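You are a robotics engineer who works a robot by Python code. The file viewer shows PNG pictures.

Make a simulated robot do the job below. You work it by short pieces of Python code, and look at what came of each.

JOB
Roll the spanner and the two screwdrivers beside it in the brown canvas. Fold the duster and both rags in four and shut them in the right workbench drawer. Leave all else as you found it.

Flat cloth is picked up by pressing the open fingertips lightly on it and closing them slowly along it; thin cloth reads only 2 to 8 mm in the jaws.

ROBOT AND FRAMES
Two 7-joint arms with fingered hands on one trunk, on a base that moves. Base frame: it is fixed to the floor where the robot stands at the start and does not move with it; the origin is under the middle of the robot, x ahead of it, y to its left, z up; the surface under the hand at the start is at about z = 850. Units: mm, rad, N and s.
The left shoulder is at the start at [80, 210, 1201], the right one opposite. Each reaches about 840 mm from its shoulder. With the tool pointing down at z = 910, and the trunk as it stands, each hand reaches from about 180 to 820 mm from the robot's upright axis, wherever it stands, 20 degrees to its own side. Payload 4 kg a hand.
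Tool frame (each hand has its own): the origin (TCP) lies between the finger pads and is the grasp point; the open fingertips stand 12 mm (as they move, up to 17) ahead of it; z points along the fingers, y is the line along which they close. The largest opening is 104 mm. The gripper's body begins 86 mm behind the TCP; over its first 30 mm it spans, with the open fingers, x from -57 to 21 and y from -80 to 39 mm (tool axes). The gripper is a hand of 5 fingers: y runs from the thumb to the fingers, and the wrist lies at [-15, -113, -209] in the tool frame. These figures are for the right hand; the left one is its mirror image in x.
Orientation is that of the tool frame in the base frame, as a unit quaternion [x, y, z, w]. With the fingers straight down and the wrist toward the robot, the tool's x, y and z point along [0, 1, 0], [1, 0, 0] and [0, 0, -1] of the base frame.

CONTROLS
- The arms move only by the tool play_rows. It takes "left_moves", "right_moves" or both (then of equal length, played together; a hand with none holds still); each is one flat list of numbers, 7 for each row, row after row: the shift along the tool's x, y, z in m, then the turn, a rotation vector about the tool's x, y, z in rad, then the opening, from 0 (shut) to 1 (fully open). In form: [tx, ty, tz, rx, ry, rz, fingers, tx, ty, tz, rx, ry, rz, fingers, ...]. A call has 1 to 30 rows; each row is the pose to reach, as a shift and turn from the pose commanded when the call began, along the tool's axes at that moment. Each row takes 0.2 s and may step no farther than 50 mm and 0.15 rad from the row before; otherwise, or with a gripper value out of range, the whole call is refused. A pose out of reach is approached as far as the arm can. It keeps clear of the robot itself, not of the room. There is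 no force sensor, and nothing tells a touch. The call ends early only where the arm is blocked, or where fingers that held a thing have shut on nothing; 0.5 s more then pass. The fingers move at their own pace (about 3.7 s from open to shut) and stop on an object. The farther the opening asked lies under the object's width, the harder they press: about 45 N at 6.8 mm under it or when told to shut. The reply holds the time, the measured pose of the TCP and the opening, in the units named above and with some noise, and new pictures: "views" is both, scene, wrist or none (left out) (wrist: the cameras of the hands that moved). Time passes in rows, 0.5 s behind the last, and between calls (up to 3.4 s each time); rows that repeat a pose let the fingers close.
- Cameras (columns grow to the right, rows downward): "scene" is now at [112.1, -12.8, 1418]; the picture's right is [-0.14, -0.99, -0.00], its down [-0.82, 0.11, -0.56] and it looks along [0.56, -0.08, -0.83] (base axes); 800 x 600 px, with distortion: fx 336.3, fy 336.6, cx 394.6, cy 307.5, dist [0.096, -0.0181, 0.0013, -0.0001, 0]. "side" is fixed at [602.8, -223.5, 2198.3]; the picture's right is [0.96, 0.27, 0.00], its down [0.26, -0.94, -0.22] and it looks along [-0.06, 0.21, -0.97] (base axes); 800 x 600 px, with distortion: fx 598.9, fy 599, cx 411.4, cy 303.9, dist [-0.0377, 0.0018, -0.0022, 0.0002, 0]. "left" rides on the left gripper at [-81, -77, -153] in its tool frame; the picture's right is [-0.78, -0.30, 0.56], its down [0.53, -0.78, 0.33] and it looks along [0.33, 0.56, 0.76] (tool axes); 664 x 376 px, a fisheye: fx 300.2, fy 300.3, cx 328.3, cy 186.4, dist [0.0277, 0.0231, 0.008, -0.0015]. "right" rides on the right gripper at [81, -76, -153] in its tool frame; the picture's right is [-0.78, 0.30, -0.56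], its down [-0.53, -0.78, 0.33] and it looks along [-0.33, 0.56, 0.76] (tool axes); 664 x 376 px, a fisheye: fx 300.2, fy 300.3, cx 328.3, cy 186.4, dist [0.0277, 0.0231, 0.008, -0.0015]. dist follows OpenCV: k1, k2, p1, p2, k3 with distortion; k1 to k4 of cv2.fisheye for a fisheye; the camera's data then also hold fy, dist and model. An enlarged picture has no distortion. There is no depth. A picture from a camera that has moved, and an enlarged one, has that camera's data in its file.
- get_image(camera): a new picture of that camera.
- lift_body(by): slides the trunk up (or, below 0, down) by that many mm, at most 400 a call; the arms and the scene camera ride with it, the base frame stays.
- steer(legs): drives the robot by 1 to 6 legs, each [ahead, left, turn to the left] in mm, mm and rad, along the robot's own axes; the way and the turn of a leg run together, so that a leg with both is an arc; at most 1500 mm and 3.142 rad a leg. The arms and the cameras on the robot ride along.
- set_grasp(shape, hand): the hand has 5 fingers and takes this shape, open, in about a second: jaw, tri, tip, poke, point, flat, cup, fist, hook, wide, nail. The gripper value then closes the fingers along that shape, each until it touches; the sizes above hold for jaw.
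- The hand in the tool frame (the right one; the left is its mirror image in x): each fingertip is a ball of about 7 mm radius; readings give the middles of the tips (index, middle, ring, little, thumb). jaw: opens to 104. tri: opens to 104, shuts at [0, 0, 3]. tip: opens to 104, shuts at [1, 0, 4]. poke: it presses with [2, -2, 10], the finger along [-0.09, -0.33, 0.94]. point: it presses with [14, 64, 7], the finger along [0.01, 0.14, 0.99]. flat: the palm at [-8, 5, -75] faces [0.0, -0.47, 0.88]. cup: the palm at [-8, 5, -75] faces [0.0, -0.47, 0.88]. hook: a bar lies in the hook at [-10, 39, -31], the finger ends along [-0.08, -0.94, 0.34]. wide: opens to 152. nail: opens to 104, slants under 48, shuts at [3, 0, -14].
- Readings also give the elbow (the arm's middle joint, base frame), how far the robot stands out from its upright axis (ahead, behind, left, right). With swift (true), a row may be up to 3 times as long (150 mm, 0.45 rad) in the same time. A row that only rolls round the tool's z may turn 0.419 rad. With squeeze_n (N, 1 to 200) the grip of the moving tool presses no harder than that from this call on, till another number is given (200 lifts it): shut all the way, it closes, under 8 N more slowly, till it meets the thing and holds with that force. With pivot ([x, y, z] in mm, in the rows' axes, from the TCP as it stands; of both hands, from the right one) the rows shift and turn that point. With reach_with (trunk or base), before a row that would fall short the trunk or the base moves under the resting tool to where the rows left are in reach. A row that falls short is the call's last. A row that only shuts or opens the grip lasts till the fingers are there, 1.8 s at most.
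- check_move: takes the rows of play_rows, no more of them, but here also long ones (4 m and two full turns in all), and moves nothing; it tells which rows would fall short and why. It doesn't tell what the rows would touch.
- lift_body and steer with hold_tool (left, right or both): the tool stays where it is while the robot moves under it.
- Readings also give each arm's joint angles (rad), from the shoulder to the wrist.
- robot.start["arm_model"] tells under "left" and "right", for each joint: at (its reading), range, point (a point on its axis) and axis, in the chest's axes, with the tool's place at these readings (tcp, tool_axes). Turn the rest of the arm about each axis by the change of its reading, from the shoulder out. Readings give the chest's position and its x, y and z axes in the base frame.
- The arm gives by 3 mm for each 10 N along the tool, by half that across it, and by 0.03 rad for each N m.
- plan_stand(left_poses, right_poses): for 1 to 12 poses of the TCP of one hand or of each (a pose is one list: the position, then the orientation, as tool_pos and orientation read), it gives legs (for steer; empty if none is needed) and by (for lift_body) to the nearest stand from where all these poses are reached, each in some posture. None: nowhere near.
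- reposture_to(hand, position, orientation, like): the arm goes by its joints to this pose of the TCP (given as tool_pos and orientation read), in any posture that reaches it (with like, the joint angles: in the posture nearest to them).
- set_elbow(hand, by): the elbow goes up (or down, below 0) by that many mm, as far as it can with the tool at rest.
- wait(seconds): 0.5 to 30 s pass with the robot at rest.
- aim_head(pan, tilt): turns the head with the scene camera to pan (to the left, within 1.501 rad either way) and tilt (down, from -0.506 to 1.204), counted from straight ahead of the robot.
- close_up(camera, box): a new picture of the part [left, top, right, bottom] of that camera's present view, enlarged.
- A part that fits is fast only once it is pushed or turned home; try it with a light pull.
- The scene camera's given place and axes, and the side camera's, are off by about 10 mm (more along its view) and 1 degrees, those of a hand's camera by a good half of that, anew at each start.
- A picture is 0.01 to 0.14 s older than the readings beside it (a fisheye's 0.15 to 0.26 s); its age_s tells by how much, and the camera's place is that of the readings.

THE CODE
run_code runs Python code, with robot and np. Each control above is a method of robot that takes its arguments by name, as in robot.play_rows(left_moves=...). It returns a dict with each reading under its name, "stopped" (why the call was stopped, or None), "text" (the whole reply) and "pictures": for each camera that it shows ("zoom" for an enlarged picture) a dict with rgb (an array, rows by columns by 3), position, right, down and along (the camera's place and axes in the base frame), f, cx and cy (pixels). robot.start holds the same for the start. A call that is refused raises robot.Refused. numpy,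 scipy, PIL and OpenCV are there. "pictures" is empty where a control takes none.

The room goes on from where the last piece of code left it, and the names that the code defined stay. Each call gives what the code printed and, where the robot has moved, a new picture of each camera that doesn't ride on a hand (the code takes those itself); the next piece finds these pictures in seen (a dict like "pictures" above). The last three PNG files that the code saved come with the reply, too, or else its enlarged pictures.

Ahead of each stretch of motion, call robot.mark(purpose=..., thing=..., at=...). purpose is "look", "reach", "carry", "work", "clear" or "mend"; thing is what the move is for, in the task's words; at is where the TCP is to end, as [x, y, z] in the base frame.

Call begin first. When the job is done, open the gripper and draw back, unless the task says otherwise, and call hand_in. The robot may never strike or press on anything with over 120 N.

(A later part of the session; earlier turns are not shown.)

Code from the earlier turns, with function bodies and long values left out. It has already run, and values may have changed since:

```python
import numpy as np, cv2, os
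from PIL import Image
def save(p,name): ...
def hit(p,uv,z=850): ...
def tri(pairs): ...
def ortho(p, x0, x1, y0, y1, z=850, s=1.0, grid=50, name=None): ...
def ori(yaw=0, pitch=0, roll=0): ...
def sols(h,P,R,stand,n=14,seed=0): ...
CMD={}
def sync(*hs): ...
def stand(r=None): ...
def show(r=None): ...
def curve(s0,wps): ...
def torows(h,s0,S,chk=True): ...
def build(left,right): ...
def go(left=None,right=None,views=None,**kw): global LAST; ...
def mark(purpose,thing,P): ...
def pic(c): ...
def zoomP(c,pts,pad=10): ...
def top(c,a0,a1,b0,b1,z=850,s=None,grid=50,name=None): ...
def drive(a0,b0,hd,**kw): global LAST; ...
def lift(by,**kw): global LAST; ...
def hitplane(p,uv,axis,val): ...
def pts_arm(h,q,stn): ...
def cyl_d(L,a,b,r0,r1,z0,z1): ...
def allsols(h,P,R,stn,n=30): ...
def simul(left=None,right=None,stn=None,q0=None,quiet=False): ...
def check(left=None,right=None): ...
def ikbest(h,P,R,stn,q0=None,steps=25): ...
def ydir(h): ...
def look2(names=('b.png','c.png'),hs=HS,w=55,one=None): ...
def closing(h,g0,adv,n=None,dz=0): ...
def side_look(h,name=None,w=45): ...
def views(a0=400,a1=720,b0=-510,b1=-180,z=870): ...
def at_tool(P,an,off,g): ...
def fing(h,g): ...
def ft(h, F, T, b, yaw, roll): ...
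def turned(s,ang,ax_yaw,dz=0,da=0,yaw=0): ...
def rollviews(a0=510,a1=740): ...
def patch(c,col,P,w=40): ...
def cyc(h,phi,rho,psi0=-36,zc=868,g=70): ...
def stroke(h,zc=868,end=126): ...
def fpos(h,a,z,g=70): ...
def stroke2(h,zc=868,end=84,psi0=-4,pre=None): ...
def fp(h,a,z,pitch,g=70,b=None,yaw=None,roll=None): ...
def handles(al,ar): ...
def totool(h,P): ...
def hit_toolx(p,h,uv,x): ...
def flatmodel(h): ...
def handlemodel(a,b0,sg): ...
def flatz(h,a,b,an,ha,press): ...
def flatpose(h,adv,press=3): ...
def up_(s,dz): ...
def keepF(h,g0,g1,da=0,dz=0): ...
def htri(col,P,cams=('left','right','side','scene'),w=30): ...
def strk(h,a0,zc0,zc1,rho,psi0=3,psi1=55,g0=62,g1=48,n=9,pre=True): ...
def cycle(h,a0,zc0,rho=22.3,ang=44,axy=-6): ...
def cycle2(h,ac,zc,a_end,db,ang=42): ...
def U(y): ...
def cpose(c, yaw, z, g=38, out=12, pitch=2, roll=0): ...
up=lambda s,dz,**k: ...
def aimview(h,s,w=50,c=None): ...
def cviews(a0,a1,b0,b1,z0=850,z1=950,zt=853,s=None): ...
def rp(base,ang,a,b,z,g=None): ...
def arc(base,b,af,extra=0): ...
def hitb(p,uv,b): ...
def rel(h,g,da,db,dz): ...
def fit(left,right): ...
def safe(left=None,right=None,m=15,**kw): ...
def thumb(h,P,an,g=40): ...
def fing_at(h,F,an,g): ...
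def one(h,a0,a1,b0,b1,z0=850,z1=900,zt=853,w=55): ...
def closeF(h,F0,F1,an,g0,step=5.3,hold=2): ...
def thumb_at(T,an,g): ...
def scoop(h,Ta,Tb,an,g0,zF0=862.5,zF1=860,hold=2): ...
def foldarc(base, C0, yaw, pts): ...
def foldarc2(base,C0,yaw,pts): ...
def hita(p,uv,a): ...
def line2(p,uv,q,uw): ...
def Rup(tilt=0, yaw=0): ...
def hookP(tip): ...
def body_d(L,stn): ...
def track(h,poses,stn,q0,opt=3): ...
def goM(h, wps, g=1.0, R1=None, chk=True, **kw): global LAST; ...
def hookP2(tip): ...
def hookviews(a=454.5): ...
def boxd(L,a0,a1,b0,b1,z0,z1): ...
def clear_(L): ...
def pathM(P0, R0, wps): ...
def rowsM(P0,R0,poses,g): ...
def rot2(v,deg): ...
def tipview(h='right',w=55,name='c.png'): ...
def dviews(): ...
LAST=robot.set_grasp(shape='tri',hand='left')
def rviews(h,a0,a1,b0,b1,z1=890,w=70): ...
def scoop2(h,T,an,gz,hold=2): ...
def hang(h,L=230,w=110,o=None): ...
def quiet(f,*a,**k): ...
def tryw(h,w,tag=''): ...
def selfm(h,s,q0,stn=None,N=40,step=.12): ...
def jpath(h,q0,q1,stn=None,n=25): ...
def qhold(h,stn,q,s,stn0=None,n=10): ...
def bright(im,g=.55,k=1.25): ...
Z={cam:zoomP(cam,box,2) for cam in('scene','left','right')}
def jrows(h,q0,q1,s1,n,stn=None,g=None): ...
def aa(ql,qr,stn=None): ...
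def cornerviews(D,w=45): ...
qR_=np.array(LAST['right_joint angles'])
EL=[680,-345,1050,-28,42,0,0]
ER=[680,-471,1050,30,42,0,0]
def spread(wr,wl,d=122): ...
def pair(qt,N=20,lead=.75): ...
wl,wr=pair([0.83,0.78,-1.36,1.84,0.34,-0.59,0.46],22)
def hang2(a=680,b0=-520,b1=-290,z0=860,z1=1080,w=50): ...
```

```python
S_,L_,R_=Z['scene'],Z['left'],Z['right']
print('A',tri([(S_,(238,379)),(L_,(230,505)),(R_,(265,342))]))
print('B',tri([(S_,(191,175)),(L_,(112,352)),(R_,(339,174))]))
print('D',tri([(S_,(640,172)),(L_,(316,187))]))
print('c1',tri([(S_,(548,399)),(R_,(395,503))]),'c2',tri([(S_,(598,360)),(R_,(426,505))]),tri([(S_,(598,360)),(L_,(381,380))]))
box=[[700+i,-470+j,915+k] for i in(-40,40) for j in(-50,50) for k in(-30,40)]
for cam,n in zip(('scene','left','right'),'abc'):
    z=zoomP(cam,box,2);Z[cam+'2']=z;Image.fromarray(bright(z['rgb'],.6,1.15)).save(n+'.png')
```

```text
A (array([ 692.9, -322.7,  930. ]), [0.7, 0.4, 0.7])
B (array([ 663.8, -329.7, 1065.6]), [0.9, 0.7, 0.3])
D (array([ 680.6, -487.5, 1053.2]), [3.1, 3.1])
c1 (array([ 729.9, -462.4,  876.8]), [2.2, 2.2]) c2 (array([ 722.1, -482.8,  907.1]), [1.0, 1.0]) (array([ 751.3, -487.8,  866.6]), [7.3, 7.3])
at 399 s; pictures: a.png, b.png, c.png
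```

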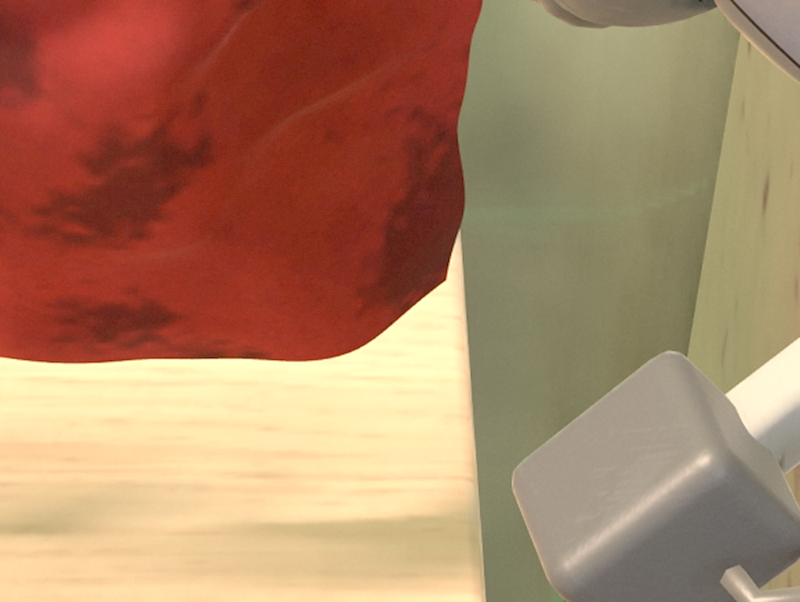

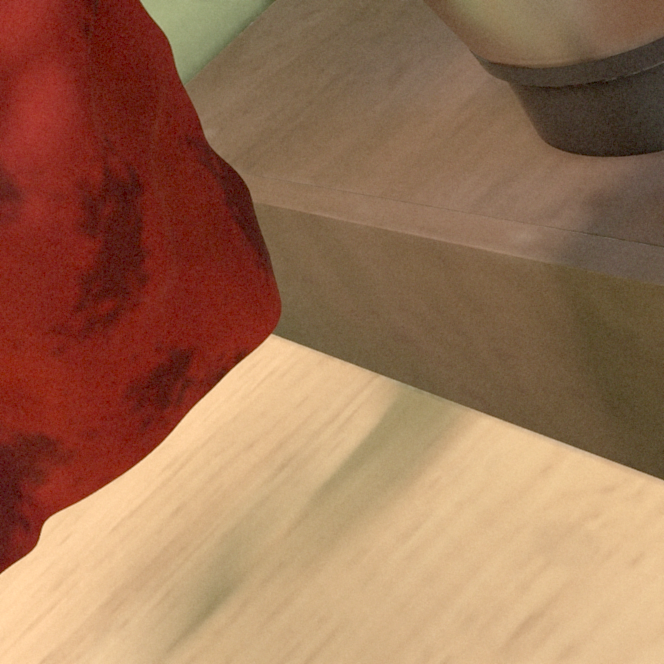

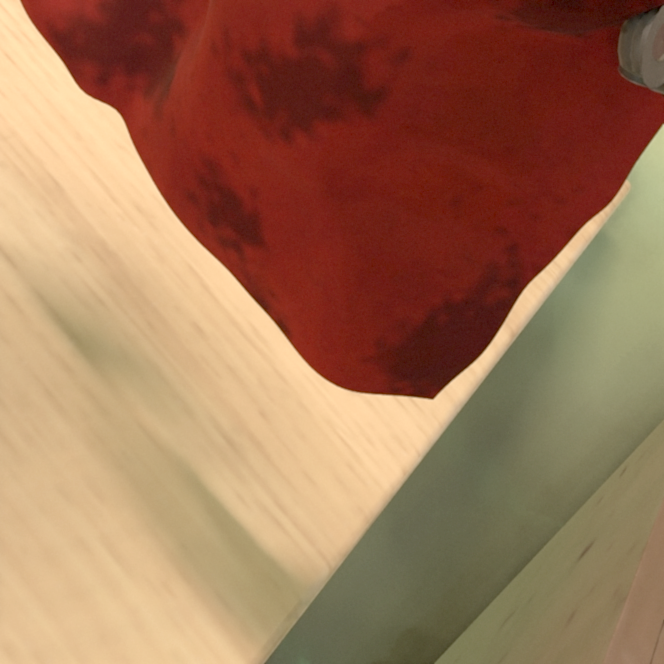

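```python
def two(P,dzl=-13,dal=0,bl=-364,br=-489,yl=-28,yr=30):
    wl=[(n,[a+dal,bl,z+dzl,yl,p,0,0]) for n,a,z,p in P];wr=[(n,[a,br,z,yr,p,0,0]) for n,a,z,p in P];return wl,wr
wl,wr=two([(4,622,1012,42),(3,645,985,42),(3,692,955,42),(4,742,918,42)])
mark('work','red rag',wr[-1][1])
safe(wl,wr,m=15)
hang2(a=700,b0=-530,b1=-320,z0=850,z1=930,w=80)
```

```text
left err 0.0 margin 0.42 {'jar': 115, 'bench': 68, 'roll': 44, 'dside': 102} q [-0.91  0.67  1.42  1.34  0.73 -0.89 -1.53] elb [ 280. -374.  996.]
right err 0.0 margin 0.57 {'cup': 89, 'bench': 99, 'roll': 76} q [ 0.75  0.66 -1.36  1.36  0.66 -0.15 -0.02] elb [ 301. -774.  994.]
arm-arm 80
14 rows in reach
["left joints allow a turn about the tool's z of: [3.316, -5.934]", "right joints allow a turn about the tool's z of: [4.014, -5.236]"]
t 402.1 stopped None stand [ 104.7 -428.6    0.1 1232.9]
  left cmd [ 742. -364.  905.  -28.   42.    0.    0.] meas [ 742.4 -363.3  905.   -28.3   42.     0.2    2.4] elb [ 279. -376.  997.] q [-0.91  0.67  1.43  1.35  0.73 -0.9  -1.54]
  right cmd [ 742. -489.  918.   30.   42.    0.    0.] meas [ 742.4 -487.1  919.1   29.9   42.3    0.2    0. ] elb [ 299. -773.  992.] q [ 0.74  0.65 -1.35  1.37  0.61 -0.16  0.02]
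at 402 s; pictures: scene, side, a.png, b.png, c.png
```

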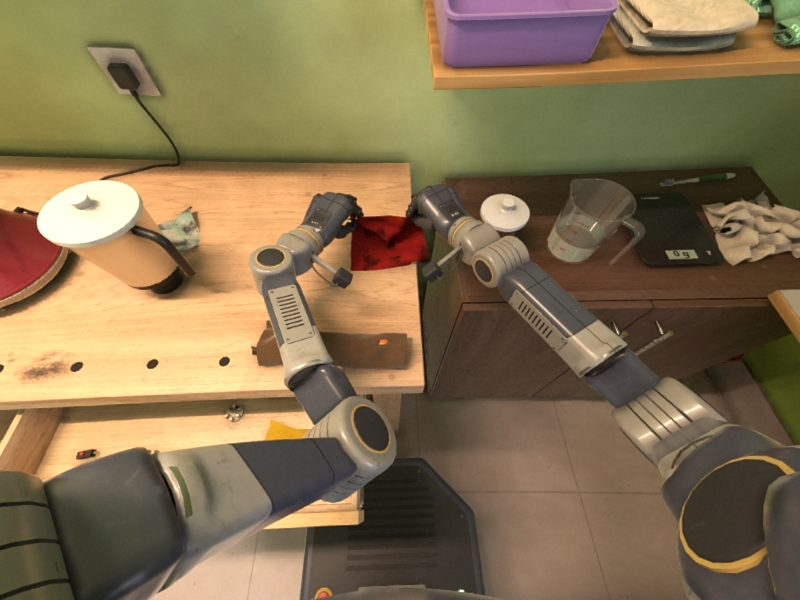

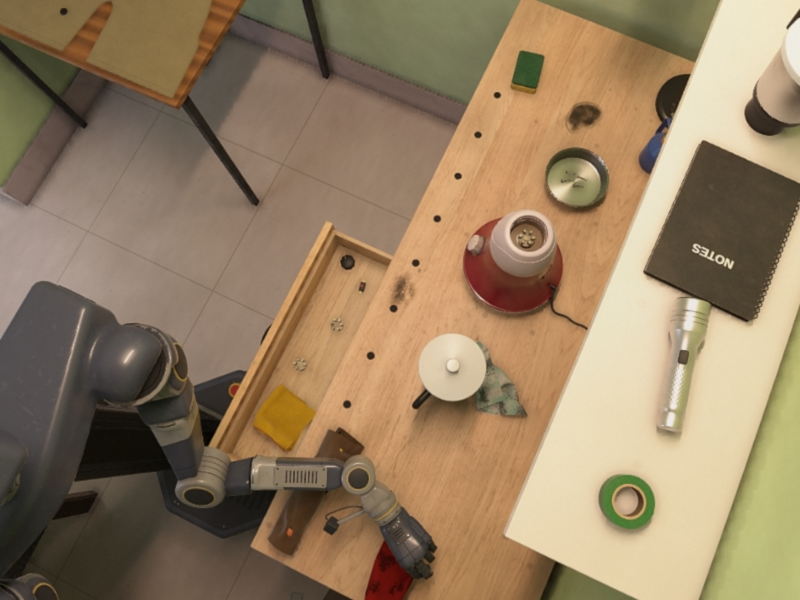

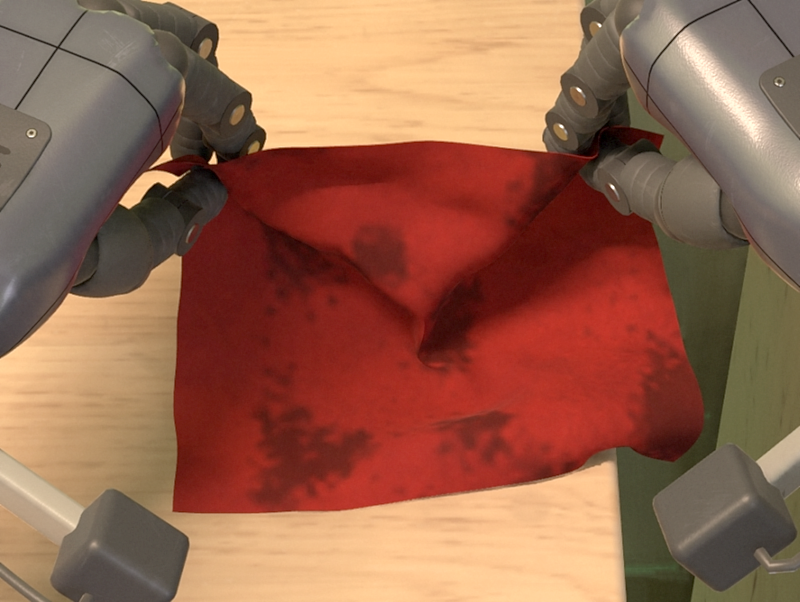

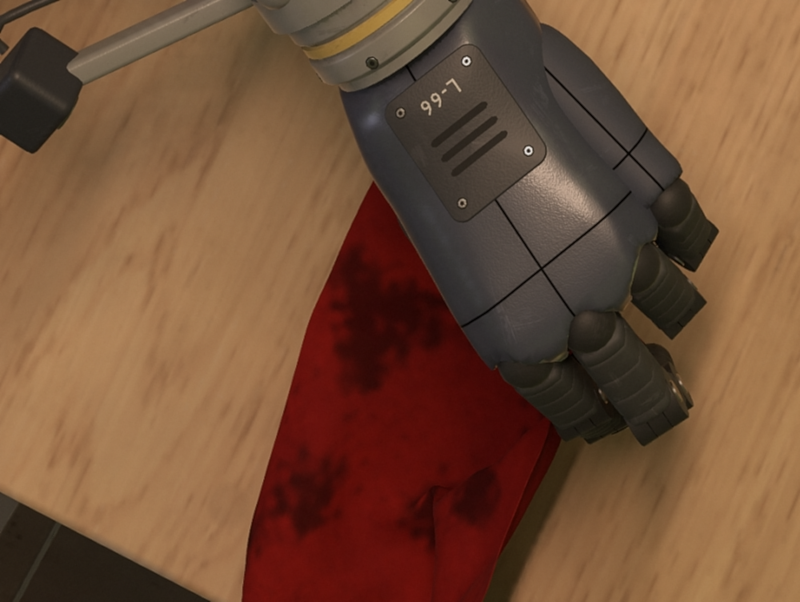

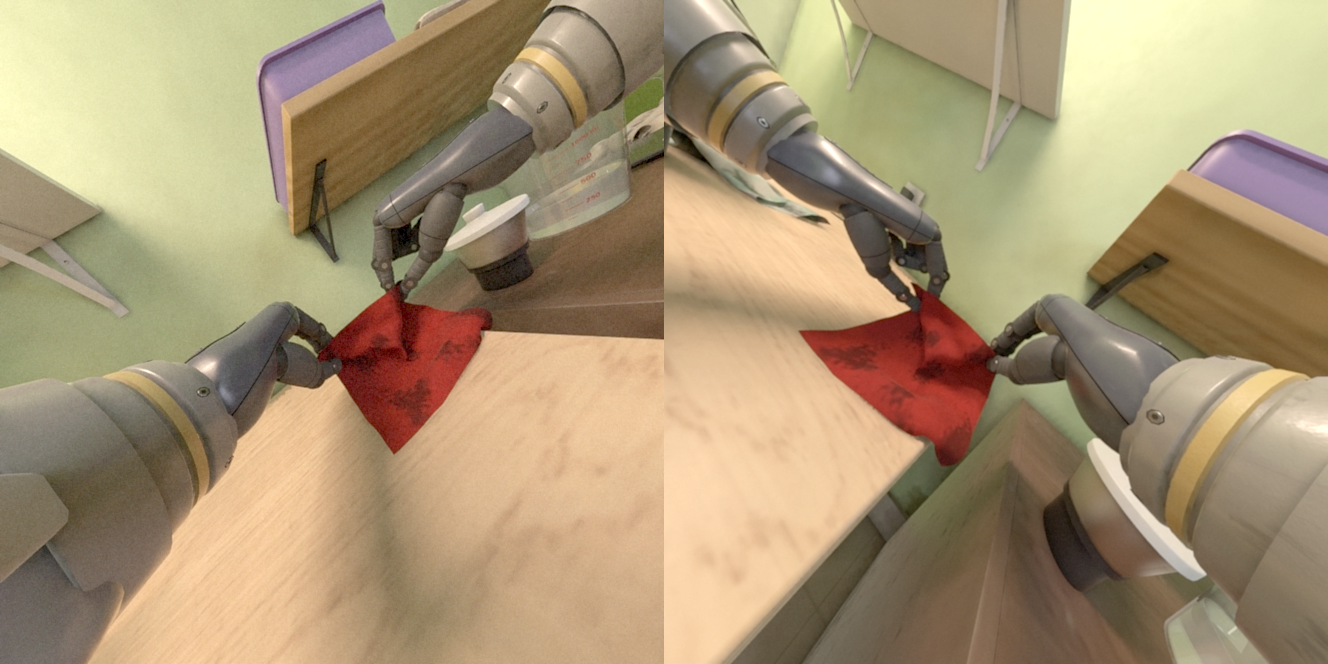

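```python
S_,L_,R_=Z['scene'],Z['left'],Z['right']
print('A',tri([(S_,(173,511)),(L_,(394,454)),(R_,(134,331))]))
print(hit(S_,[(173,511),(340,510),(460,495),(570,470),(600,452)],851))
print('C',tri([(S_,(672,462)),(R_,(277,463))]),tri([(S_,(700,440)),(R_,(298,457))]))
print('dimple',tri([(S_,(421,360)),(L_,(408,360)),(R_,(259,371))]))
print('B',tri([(S_,(148,168)),(L_,(318,358)),(R_,(245,284))]),'D',tri([(S_,(662,135)),(L_,(398,286))]))
ortho(S_,620,780,-540,-320,z=851,s=4.5,grid=20,name='a.png')
box=[[700+i,-500+j,850+k] for i in(-50,50) for j in(-30,30) for k in(-25,40)]
z=zoomP('right',box,2);Image.fromarray(bright(z['rgb'],.6,1.15)).save('c.png')
```

```text
A (array([ 651.3, -350. ,  849.5]), [0.7, 1.0, 0.3])
[[ 649.3 -350.4  851. ]
 [ 648.5 -403.3  851. ]
 [ 653.6 -441.6  851. ]
 [ 662.7 -477.2  851. ]
 [ 669.7 -487.2  851. ]]
C (array([ 645.3, -506.7,  877.8]), [0.4, 0.4]) (array([ 627.9, -510.2,  910.8]), [0.5, 0.5])
dimple (array([ 714.2, -430.8,  851.6]), [4.5, 1.0, 4.8])
B (array([ 726.3, -348.8,  921.3]), [1.9, 2.2, 2.5]) D (array([ 750.5, -504.1,  915.6]), [5.7, 5.7])
at 402 s; pictures: a.png, c.png
```

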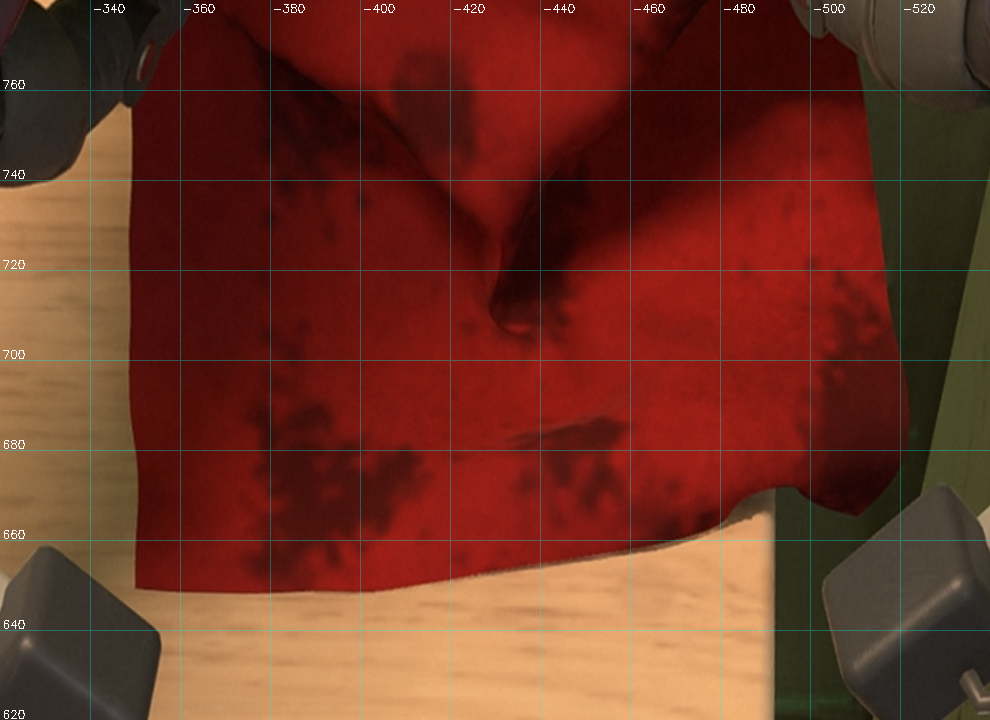

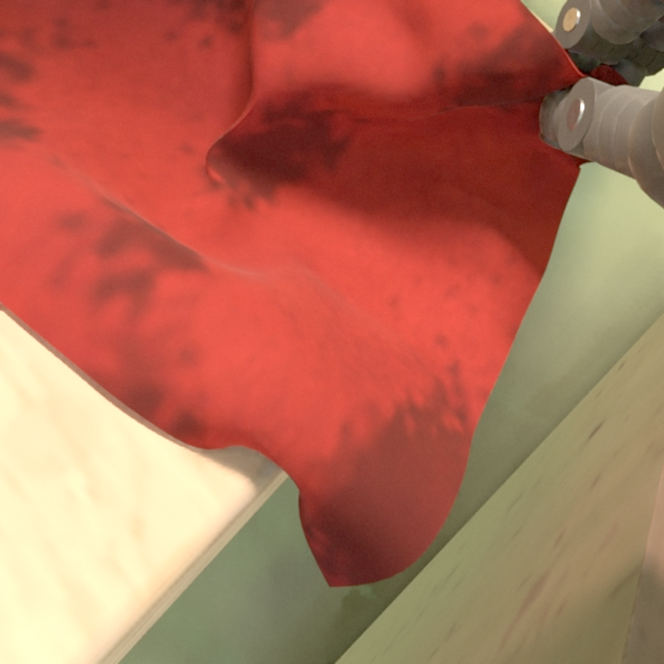

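```python
wl=[(2,[731,-360,911,-28,42,0,0]),(2,[702,-360,901,-28,40,0,0]),(2,[682,-360,883,-28,37,0,0]),(2,[675,-361,873,-28,34,0,0])]
wr=[(2,[733,-490,923,30,42,0,0]),(2,[703,-490,907,30,40,0,0]),(2,[683,-490,885,30,37,0,0]),(2,[676,-490,872,30,34,0,0])]
mark('work','red rag',wr[-1][1])
safe(wl,wr,m=10)
hang2(a=700,b0=-530,b1=-320,z0=850,z1=890,w=70)
```

```text
left err 0.0 margin 0.67 {'jar': 114, 'bench': 51, 'roll': 29, 'dside': 71} q [-1.2   0.55  1.61  1.54  0.62 -0.91 -1.35] elb [ 222. -372.  978.]
right err 0.0 margin 0.88 {'cup': 92, 'cab': 100, 'bench': 62, 'roll': 46} q [ 0.98  0.48 -1.51  1.52  0.52 -0.32 -0.04] elb [ 243. -763.  967.]
arm-arm 80
8 rows in reach
["left joints allow a turn about the tool's z of: [4.712, -5.934]", "right joints allow a turn about the tool's z of: [4.189, -5.236]"]
t 403.9 stopped None stand [ 104.1 -428.6    0.1 1232.5]
  left cmd [ 675. -361.  873.  -28.   34.    0.    0.] meas [ 675.4 -360.1  872.8  -27.9   34.1   -0.     2.4] elb [ 222. -376.  980.] q [-1.2   0.57  1.62  1.55  0.62 -0.92 -1.37]
  right cmd [ 676. -490.  872.   30.   34.    0.    0.] meas [ 677.4 -487.8  873.1   29.8   34.3    0.     0. ] elb [ 241. -758.  963.] q [ 0.96  0.46 -1.48  1.53  0.51 -0.33 -0.05]
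at 404 s; pictures: scene, side, a.png, b.png, c.png
```

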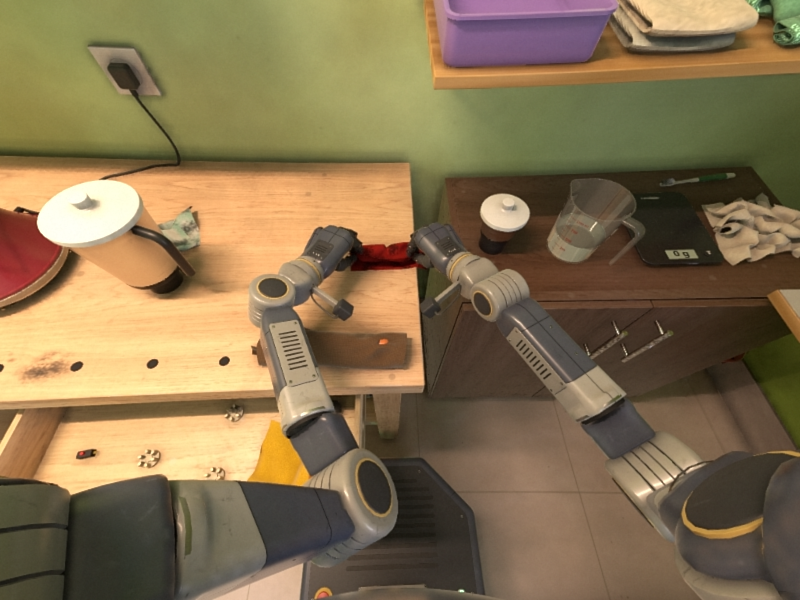

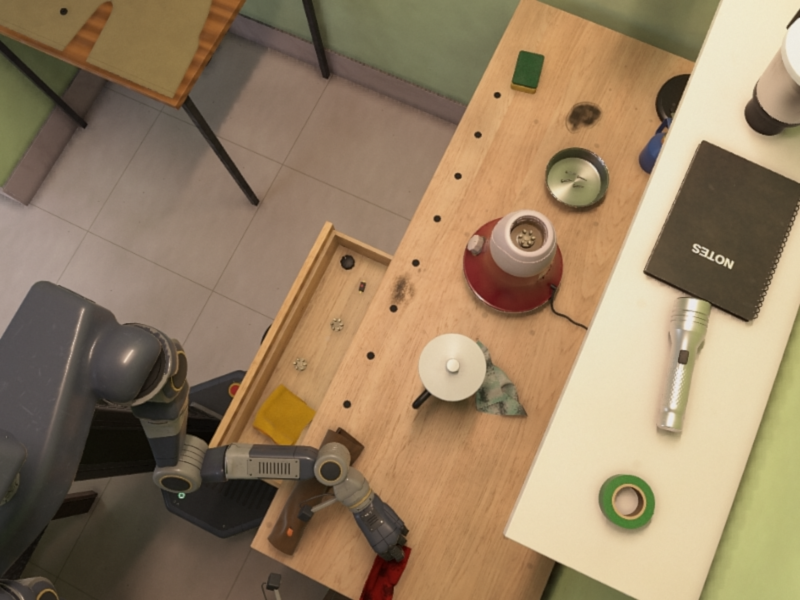

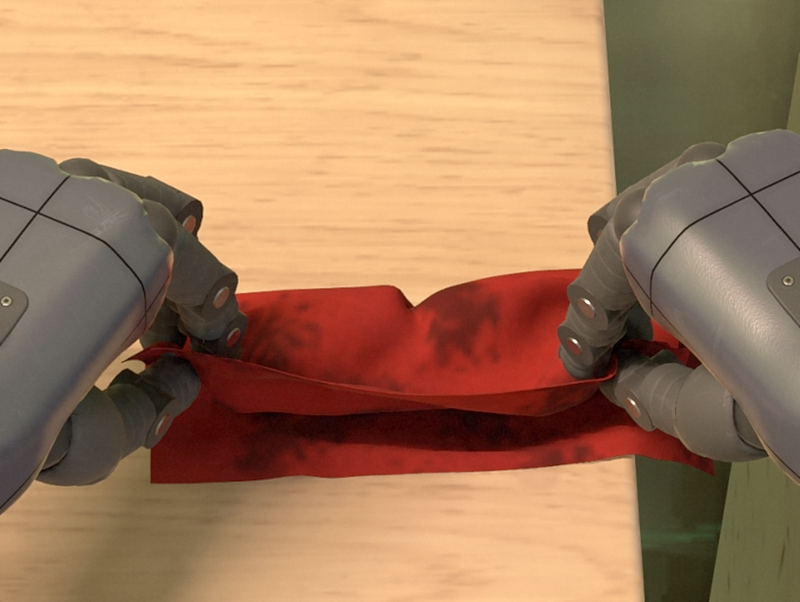

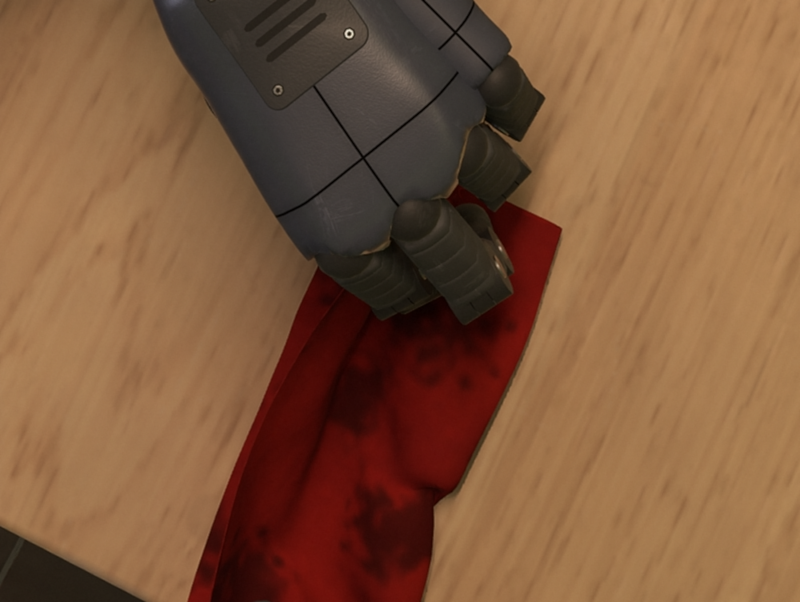

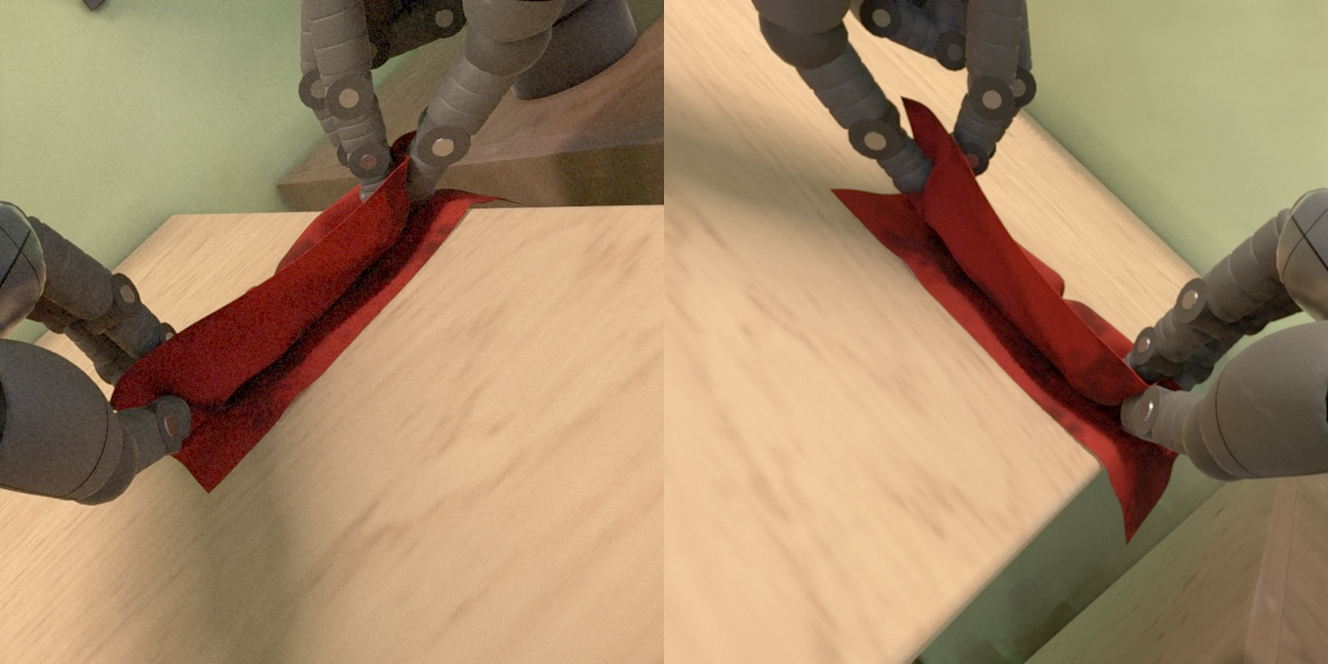

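```python
S_,L_,R_,D_=Z['scene'],Z['left'],Z['right'],Z['side']
print('spine side',hit(D_,[(561,228),(520,360),(455,492),(433,505),(433,570),(420,600)],855))
print('spine scene',hit(S_,[(250,292),(395,286),(413,308),(470,280),(575,269)],858))
print('near',hit(S_,[(151,483),(310,476),(480,468),(635,457)],851),tri([(S_,(714,475)),(L_,(520,202)),(R_,(463,545))]))
print('top edge mid',tri([(S_,(400,395)),(R_,(365,265))]),tri([(S_,(400,395)),(L_,(290,262))]))
print('B',tri([(S_,(122,361)),(R_,(238,97))]))
ortho(S_,620,780,-540,-320,z=853,s=4.5,grid=20,name='a.png')
```

```text
spine side [[ 711.2 -345.8  855. ]
 [ 715.6 -384.   855. ]
 [ 713.6 -424.7  855. ]
 [ 709.2 -430.7  855. ]
 [ 716.7 -446.5  855. ]
 [ 716.7 -455.4  855. ]]
spine scene [[ 712.7 -379.   858. ]
 [ 714.1 -422.8  858. ]
 [ 705.4 -428.1  858. ]
 [ 715.9 -445.5  858. ]
 [ 719.6 -477.6  858. ]]
near [[ 647.6 -350.8  851. ]
 [ 649.  -397.1  851. ]
 [ 650.8 -446.8  851. ]
 [ 653.8 -492.4  851. ]] (array([ 664.4, -518.4,  828.2]), [0.9, 1.1, 0.2])
top edge mid (array([ 657.2, -425.6,  880.2]), [2.2, 2.2]) (array([ 652.9, -422.4,  885.5]), [2.0, 2.0])
B (array([ 661.4, -346.6,  890.6]), [0.4, 0.4])
at 404 s; pictures: a.png
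```

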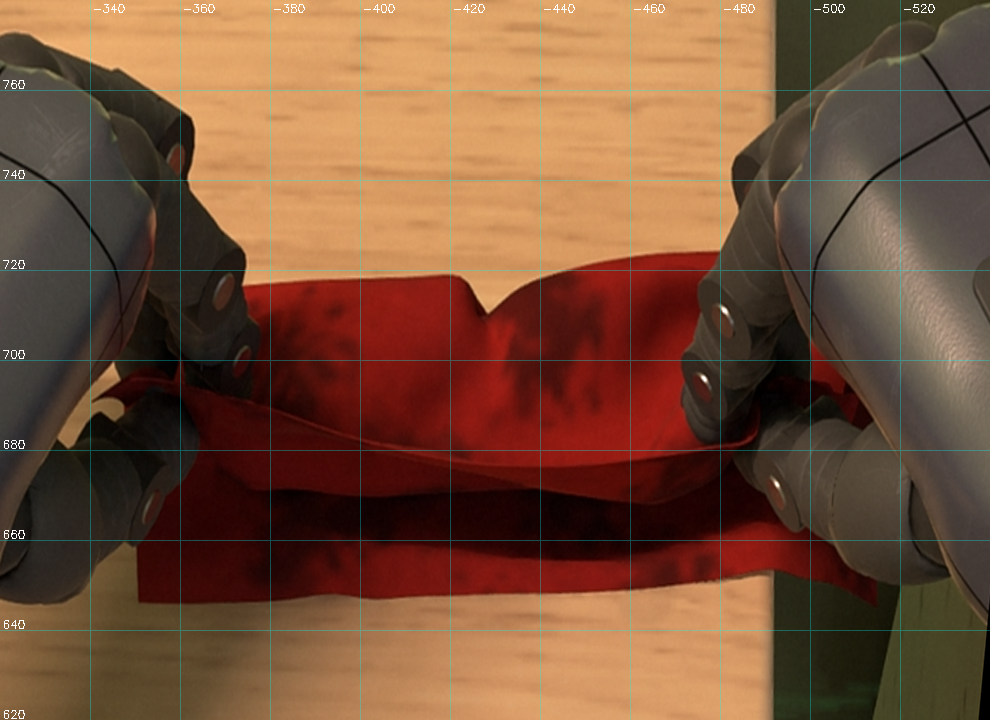

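```python
wl=[(2,[705,-360,893,-28,38,0,0]),(2,[745,-360,898,-28,42,0,0]),(2,[722,-360,890,-28,39,0,0]),(2,[698,-361,873,-28,35,0,0])]
wr=[(2,[705,-490,898,30,38,0,0]),(2,[747,-490,908,30,42,0,0]),(2,[722,-490,896,30,39,0,0]),(2,[696,-490,872,30,35,0,0])]
safe(wl,wr,m=10)
hang2(a=700,b0=-530,b1=-320,z0=850,z1=890,w=70)
ortho(Z['scene'],620,780,-540,-320,z=853,s=4.5,grid=20,name='b.png')
```

```text
left err 0.0 margin 0.73 {'jar': 111, 'bench': 49, 'roll': 35, 'dside': 71} q [-1.08  0.6   1.53  1.46  0.63 -0.9  -1.41] elb [ 244. -374.  984.]
right err 0.0 margin 0.93 {'cup': 81, 'cab': 100, 'bench': 62, 'roll': 44} q [ 0.88  0.53 -1.44  1.45  0.57 -0.27 -0.04] elb [ 262. -766.  974.]
arm-arm 81
8 rows in reach
["left joints allow a turn about the tool's z of: [3.491, -5.934]", "right joints allow a turn about the tool's z of: [4.014, -5.236]"]
t 406.4 stopped None stand [ 104.2 -428.4    0.1 1232.3]
  left cmd [ 698. -361.  873.  -28.   35.    0.    0.] meas [ 698.  -359.3  873.   -27.8   35.2   -0.1    2.4] elb [ 243. -375.  984.] q [-1.08  0.6   1.54  1.47  0.64 -0.91 -1.41]
  right cmd [ 696. -490.  872.   30.   35.    0.    0.] meas [ 697.4 -487.9  872.7   30.    35.3   -0.1    0. ] elb [ 260. -762.  970.] q [ 0.87  0.52 -1.42  1.45  0.54 -0.28 -0.03]
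at 406 s; pictures: scene, side, a.png, c.png, b.png
```

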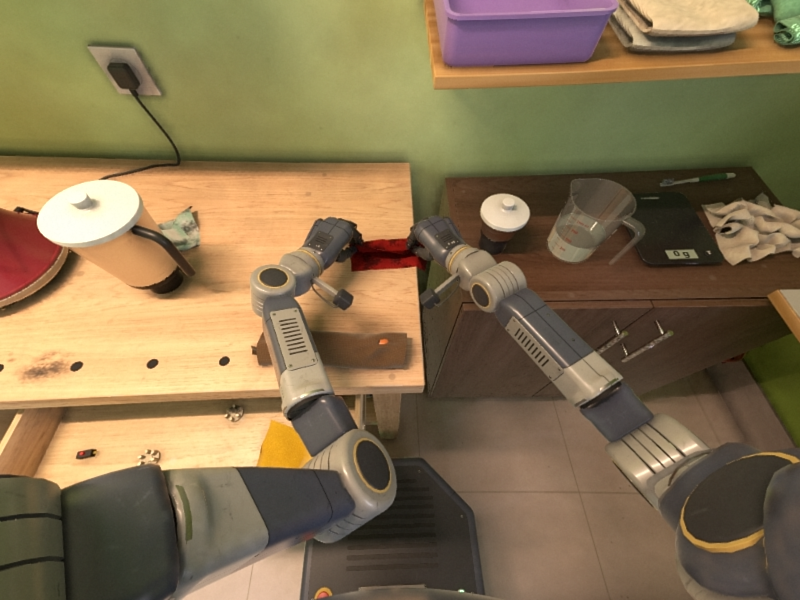

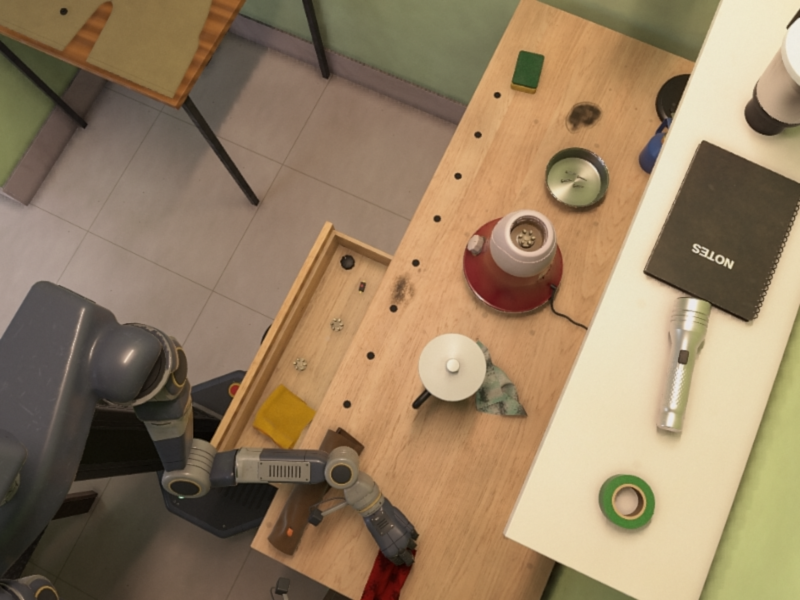

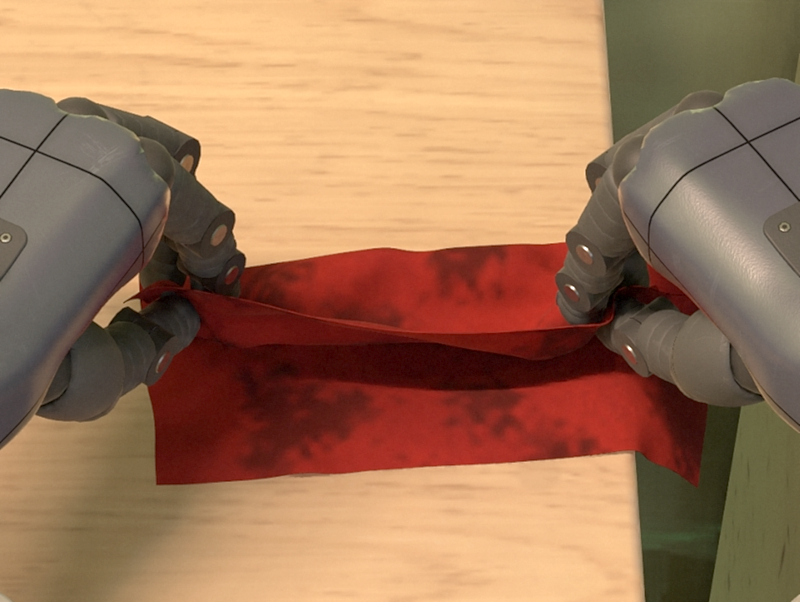

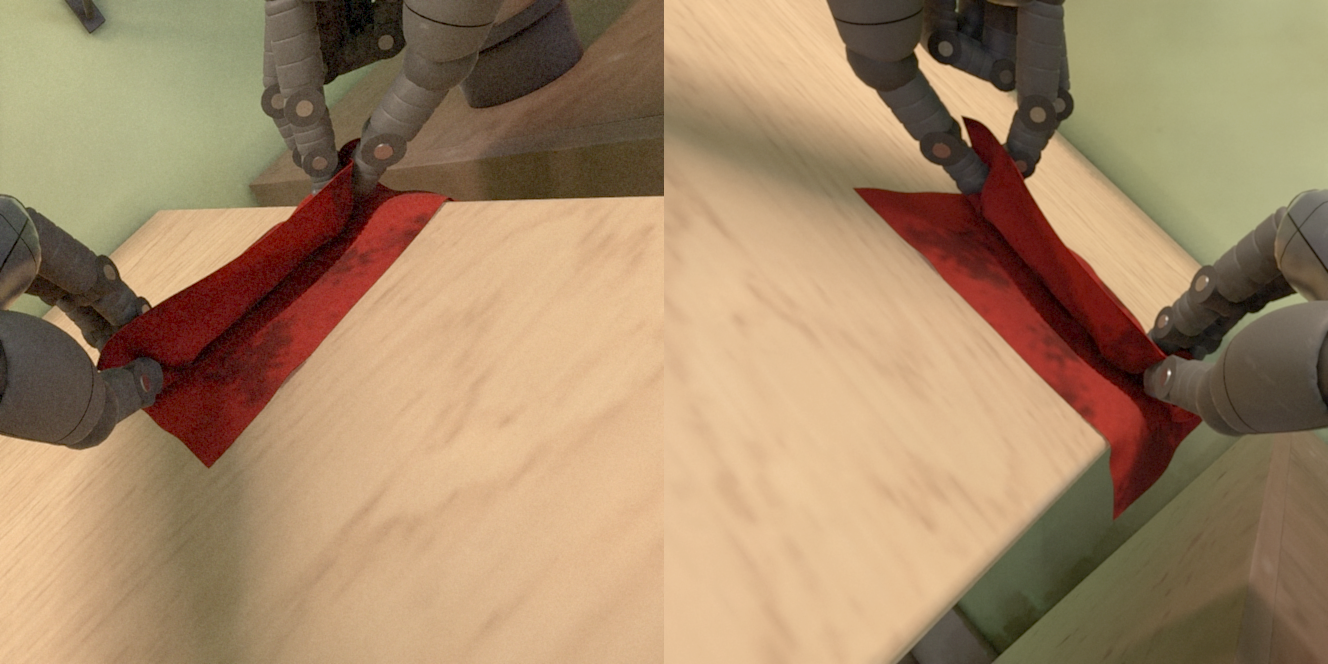

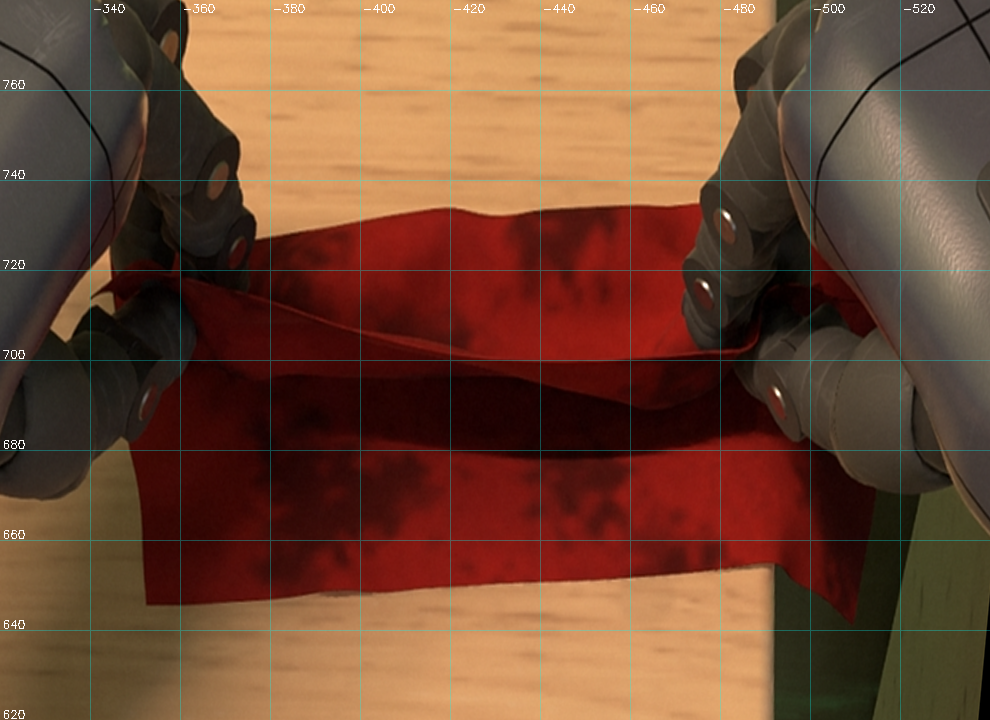

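```python
wl=[(3,[694,-360,875,-28,31,0,16]),(2,[668,-354,874,-28,28,0,18]),(2,[642,-342,877,-28,26,0,18]),(3,[625,-315,935,-28,28,0,22])]
wr=[(3,[692,-490,874,30,31,0,16]),(2,[668,-495,873,30,28,0,18]),(2,[643,-506,876,32,26,0,18]),(3,[635,-535,915,42,28,0,30])]
mark('clear','red rag',wr[-1][1])
safe(wl,wr,m=10)
hang2(a=690,b0=-530,b1=-320,z0=830,z1=880,w=70)
ortho(Z['scene'],620,780,-540,-320,z=853,s=4.5,grid=20,name='b.png')
```

```text
left err 0.0 margin 0.61 {'bench': 51, 'roll': 36, 'dside': 72} q [-1.2   0.57  1.62  1.88  0.41 -1.24 -1.12] elb [ 222. -376.  980.]
right err 0.0 margin 0.7 {'cup': 96, 'cab': 90, 'bench': 63, 'roll': 47} q [ 1.17  0.87 -1.71  1.69  1.19 -0.44 -0.37] elb [ 255. -856. 1041.]
arm-arm 79
10 rows in reach
["left joints allow a turn about the tool's z of: [3.84, -1.222]", "right joints allow a turn about the tool's z of: [2.443, 0.0]"]
t 408.8 stopped None stand [ 104.  -428.9    0.1 1232.6]
  left cmd [ 625. -315.  935.  -28.   28.    0.   22.] meas [ 625.1 -314.4  935.1  -27.7   27.8   -0.    22.1] elb [ 221. -377.  981.] q [-1.2   0.57  1.63  1.89  0.41 -1.24 -1.12]
  right cmd [ 635. -535.  915.   42.   28.    0.   30.] meas [ 635.3 -534.2  915.6   41.6   28.     0.1   28.6] elb [ 254. -856. 1040.] q [ 1.16  0.86 -1.7   1.7   1.14 -0.44 -0.32]
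at 409 s; pictures: scene, side, a.png, c.png, b.png
```

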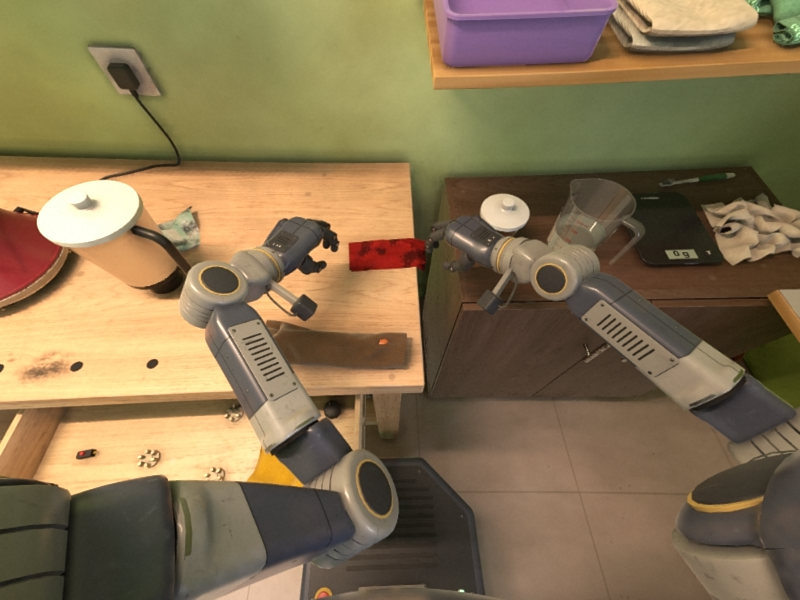

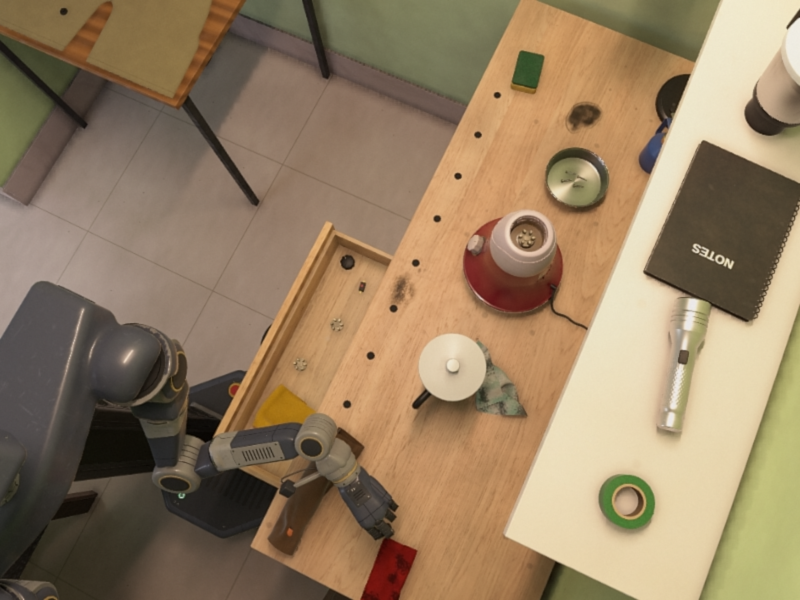

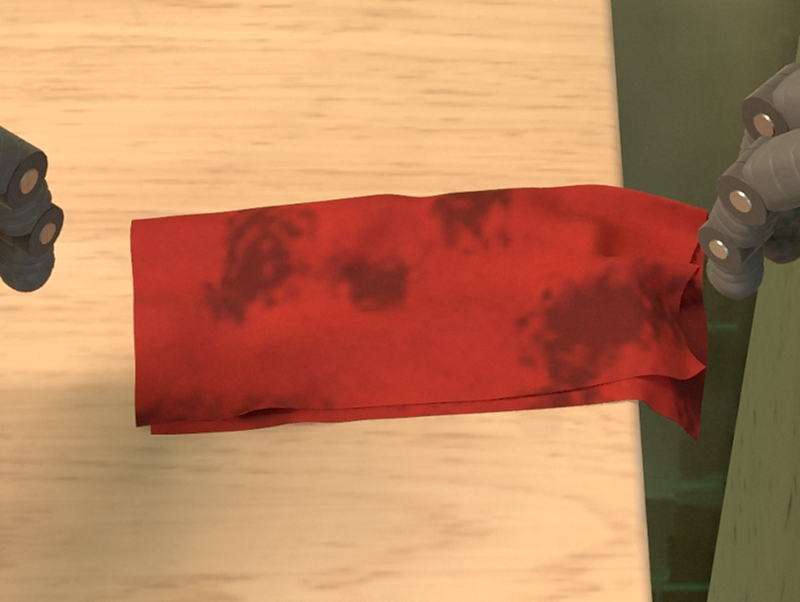

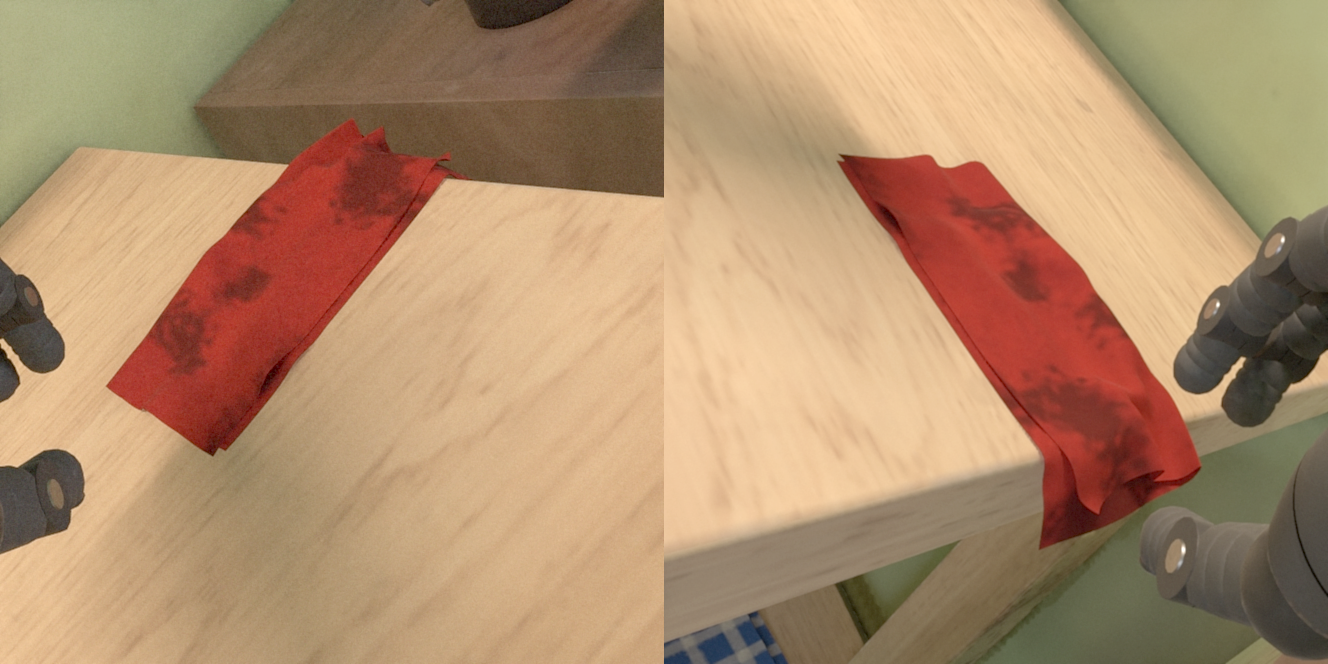

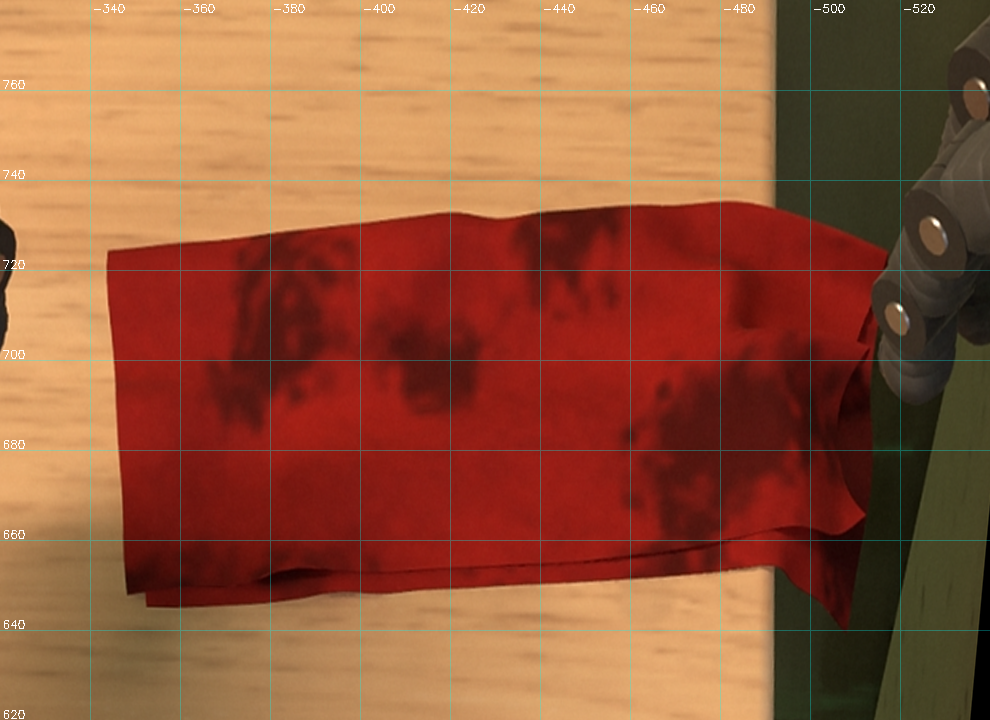

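```python
box=[[a,b,k] for a in(650,840) for b in(-35,130) for k in(850,895)]
G={}
for cam,n in zip(('scene','right','left'),'abc'):
    try:
        G[cam]=zoomP(cam,box,2);Image.fromarray(bright(G[cam]['rgb'],.8,1.05)).save(n+'.png');print(cam,G[cam]['position'])
    except Exception as e: print(cam,e)
G['side']=zoomP('side',box,2);save(G['side'],'c.png')
```

```text
scene [ 220.18 -429.17 1439.31]
right [ 480.3  -567.48 1008.12]
left [ 458.31 -318.88 1036.96]
at 409 s; pictures: a.png, b.png, c.png
```

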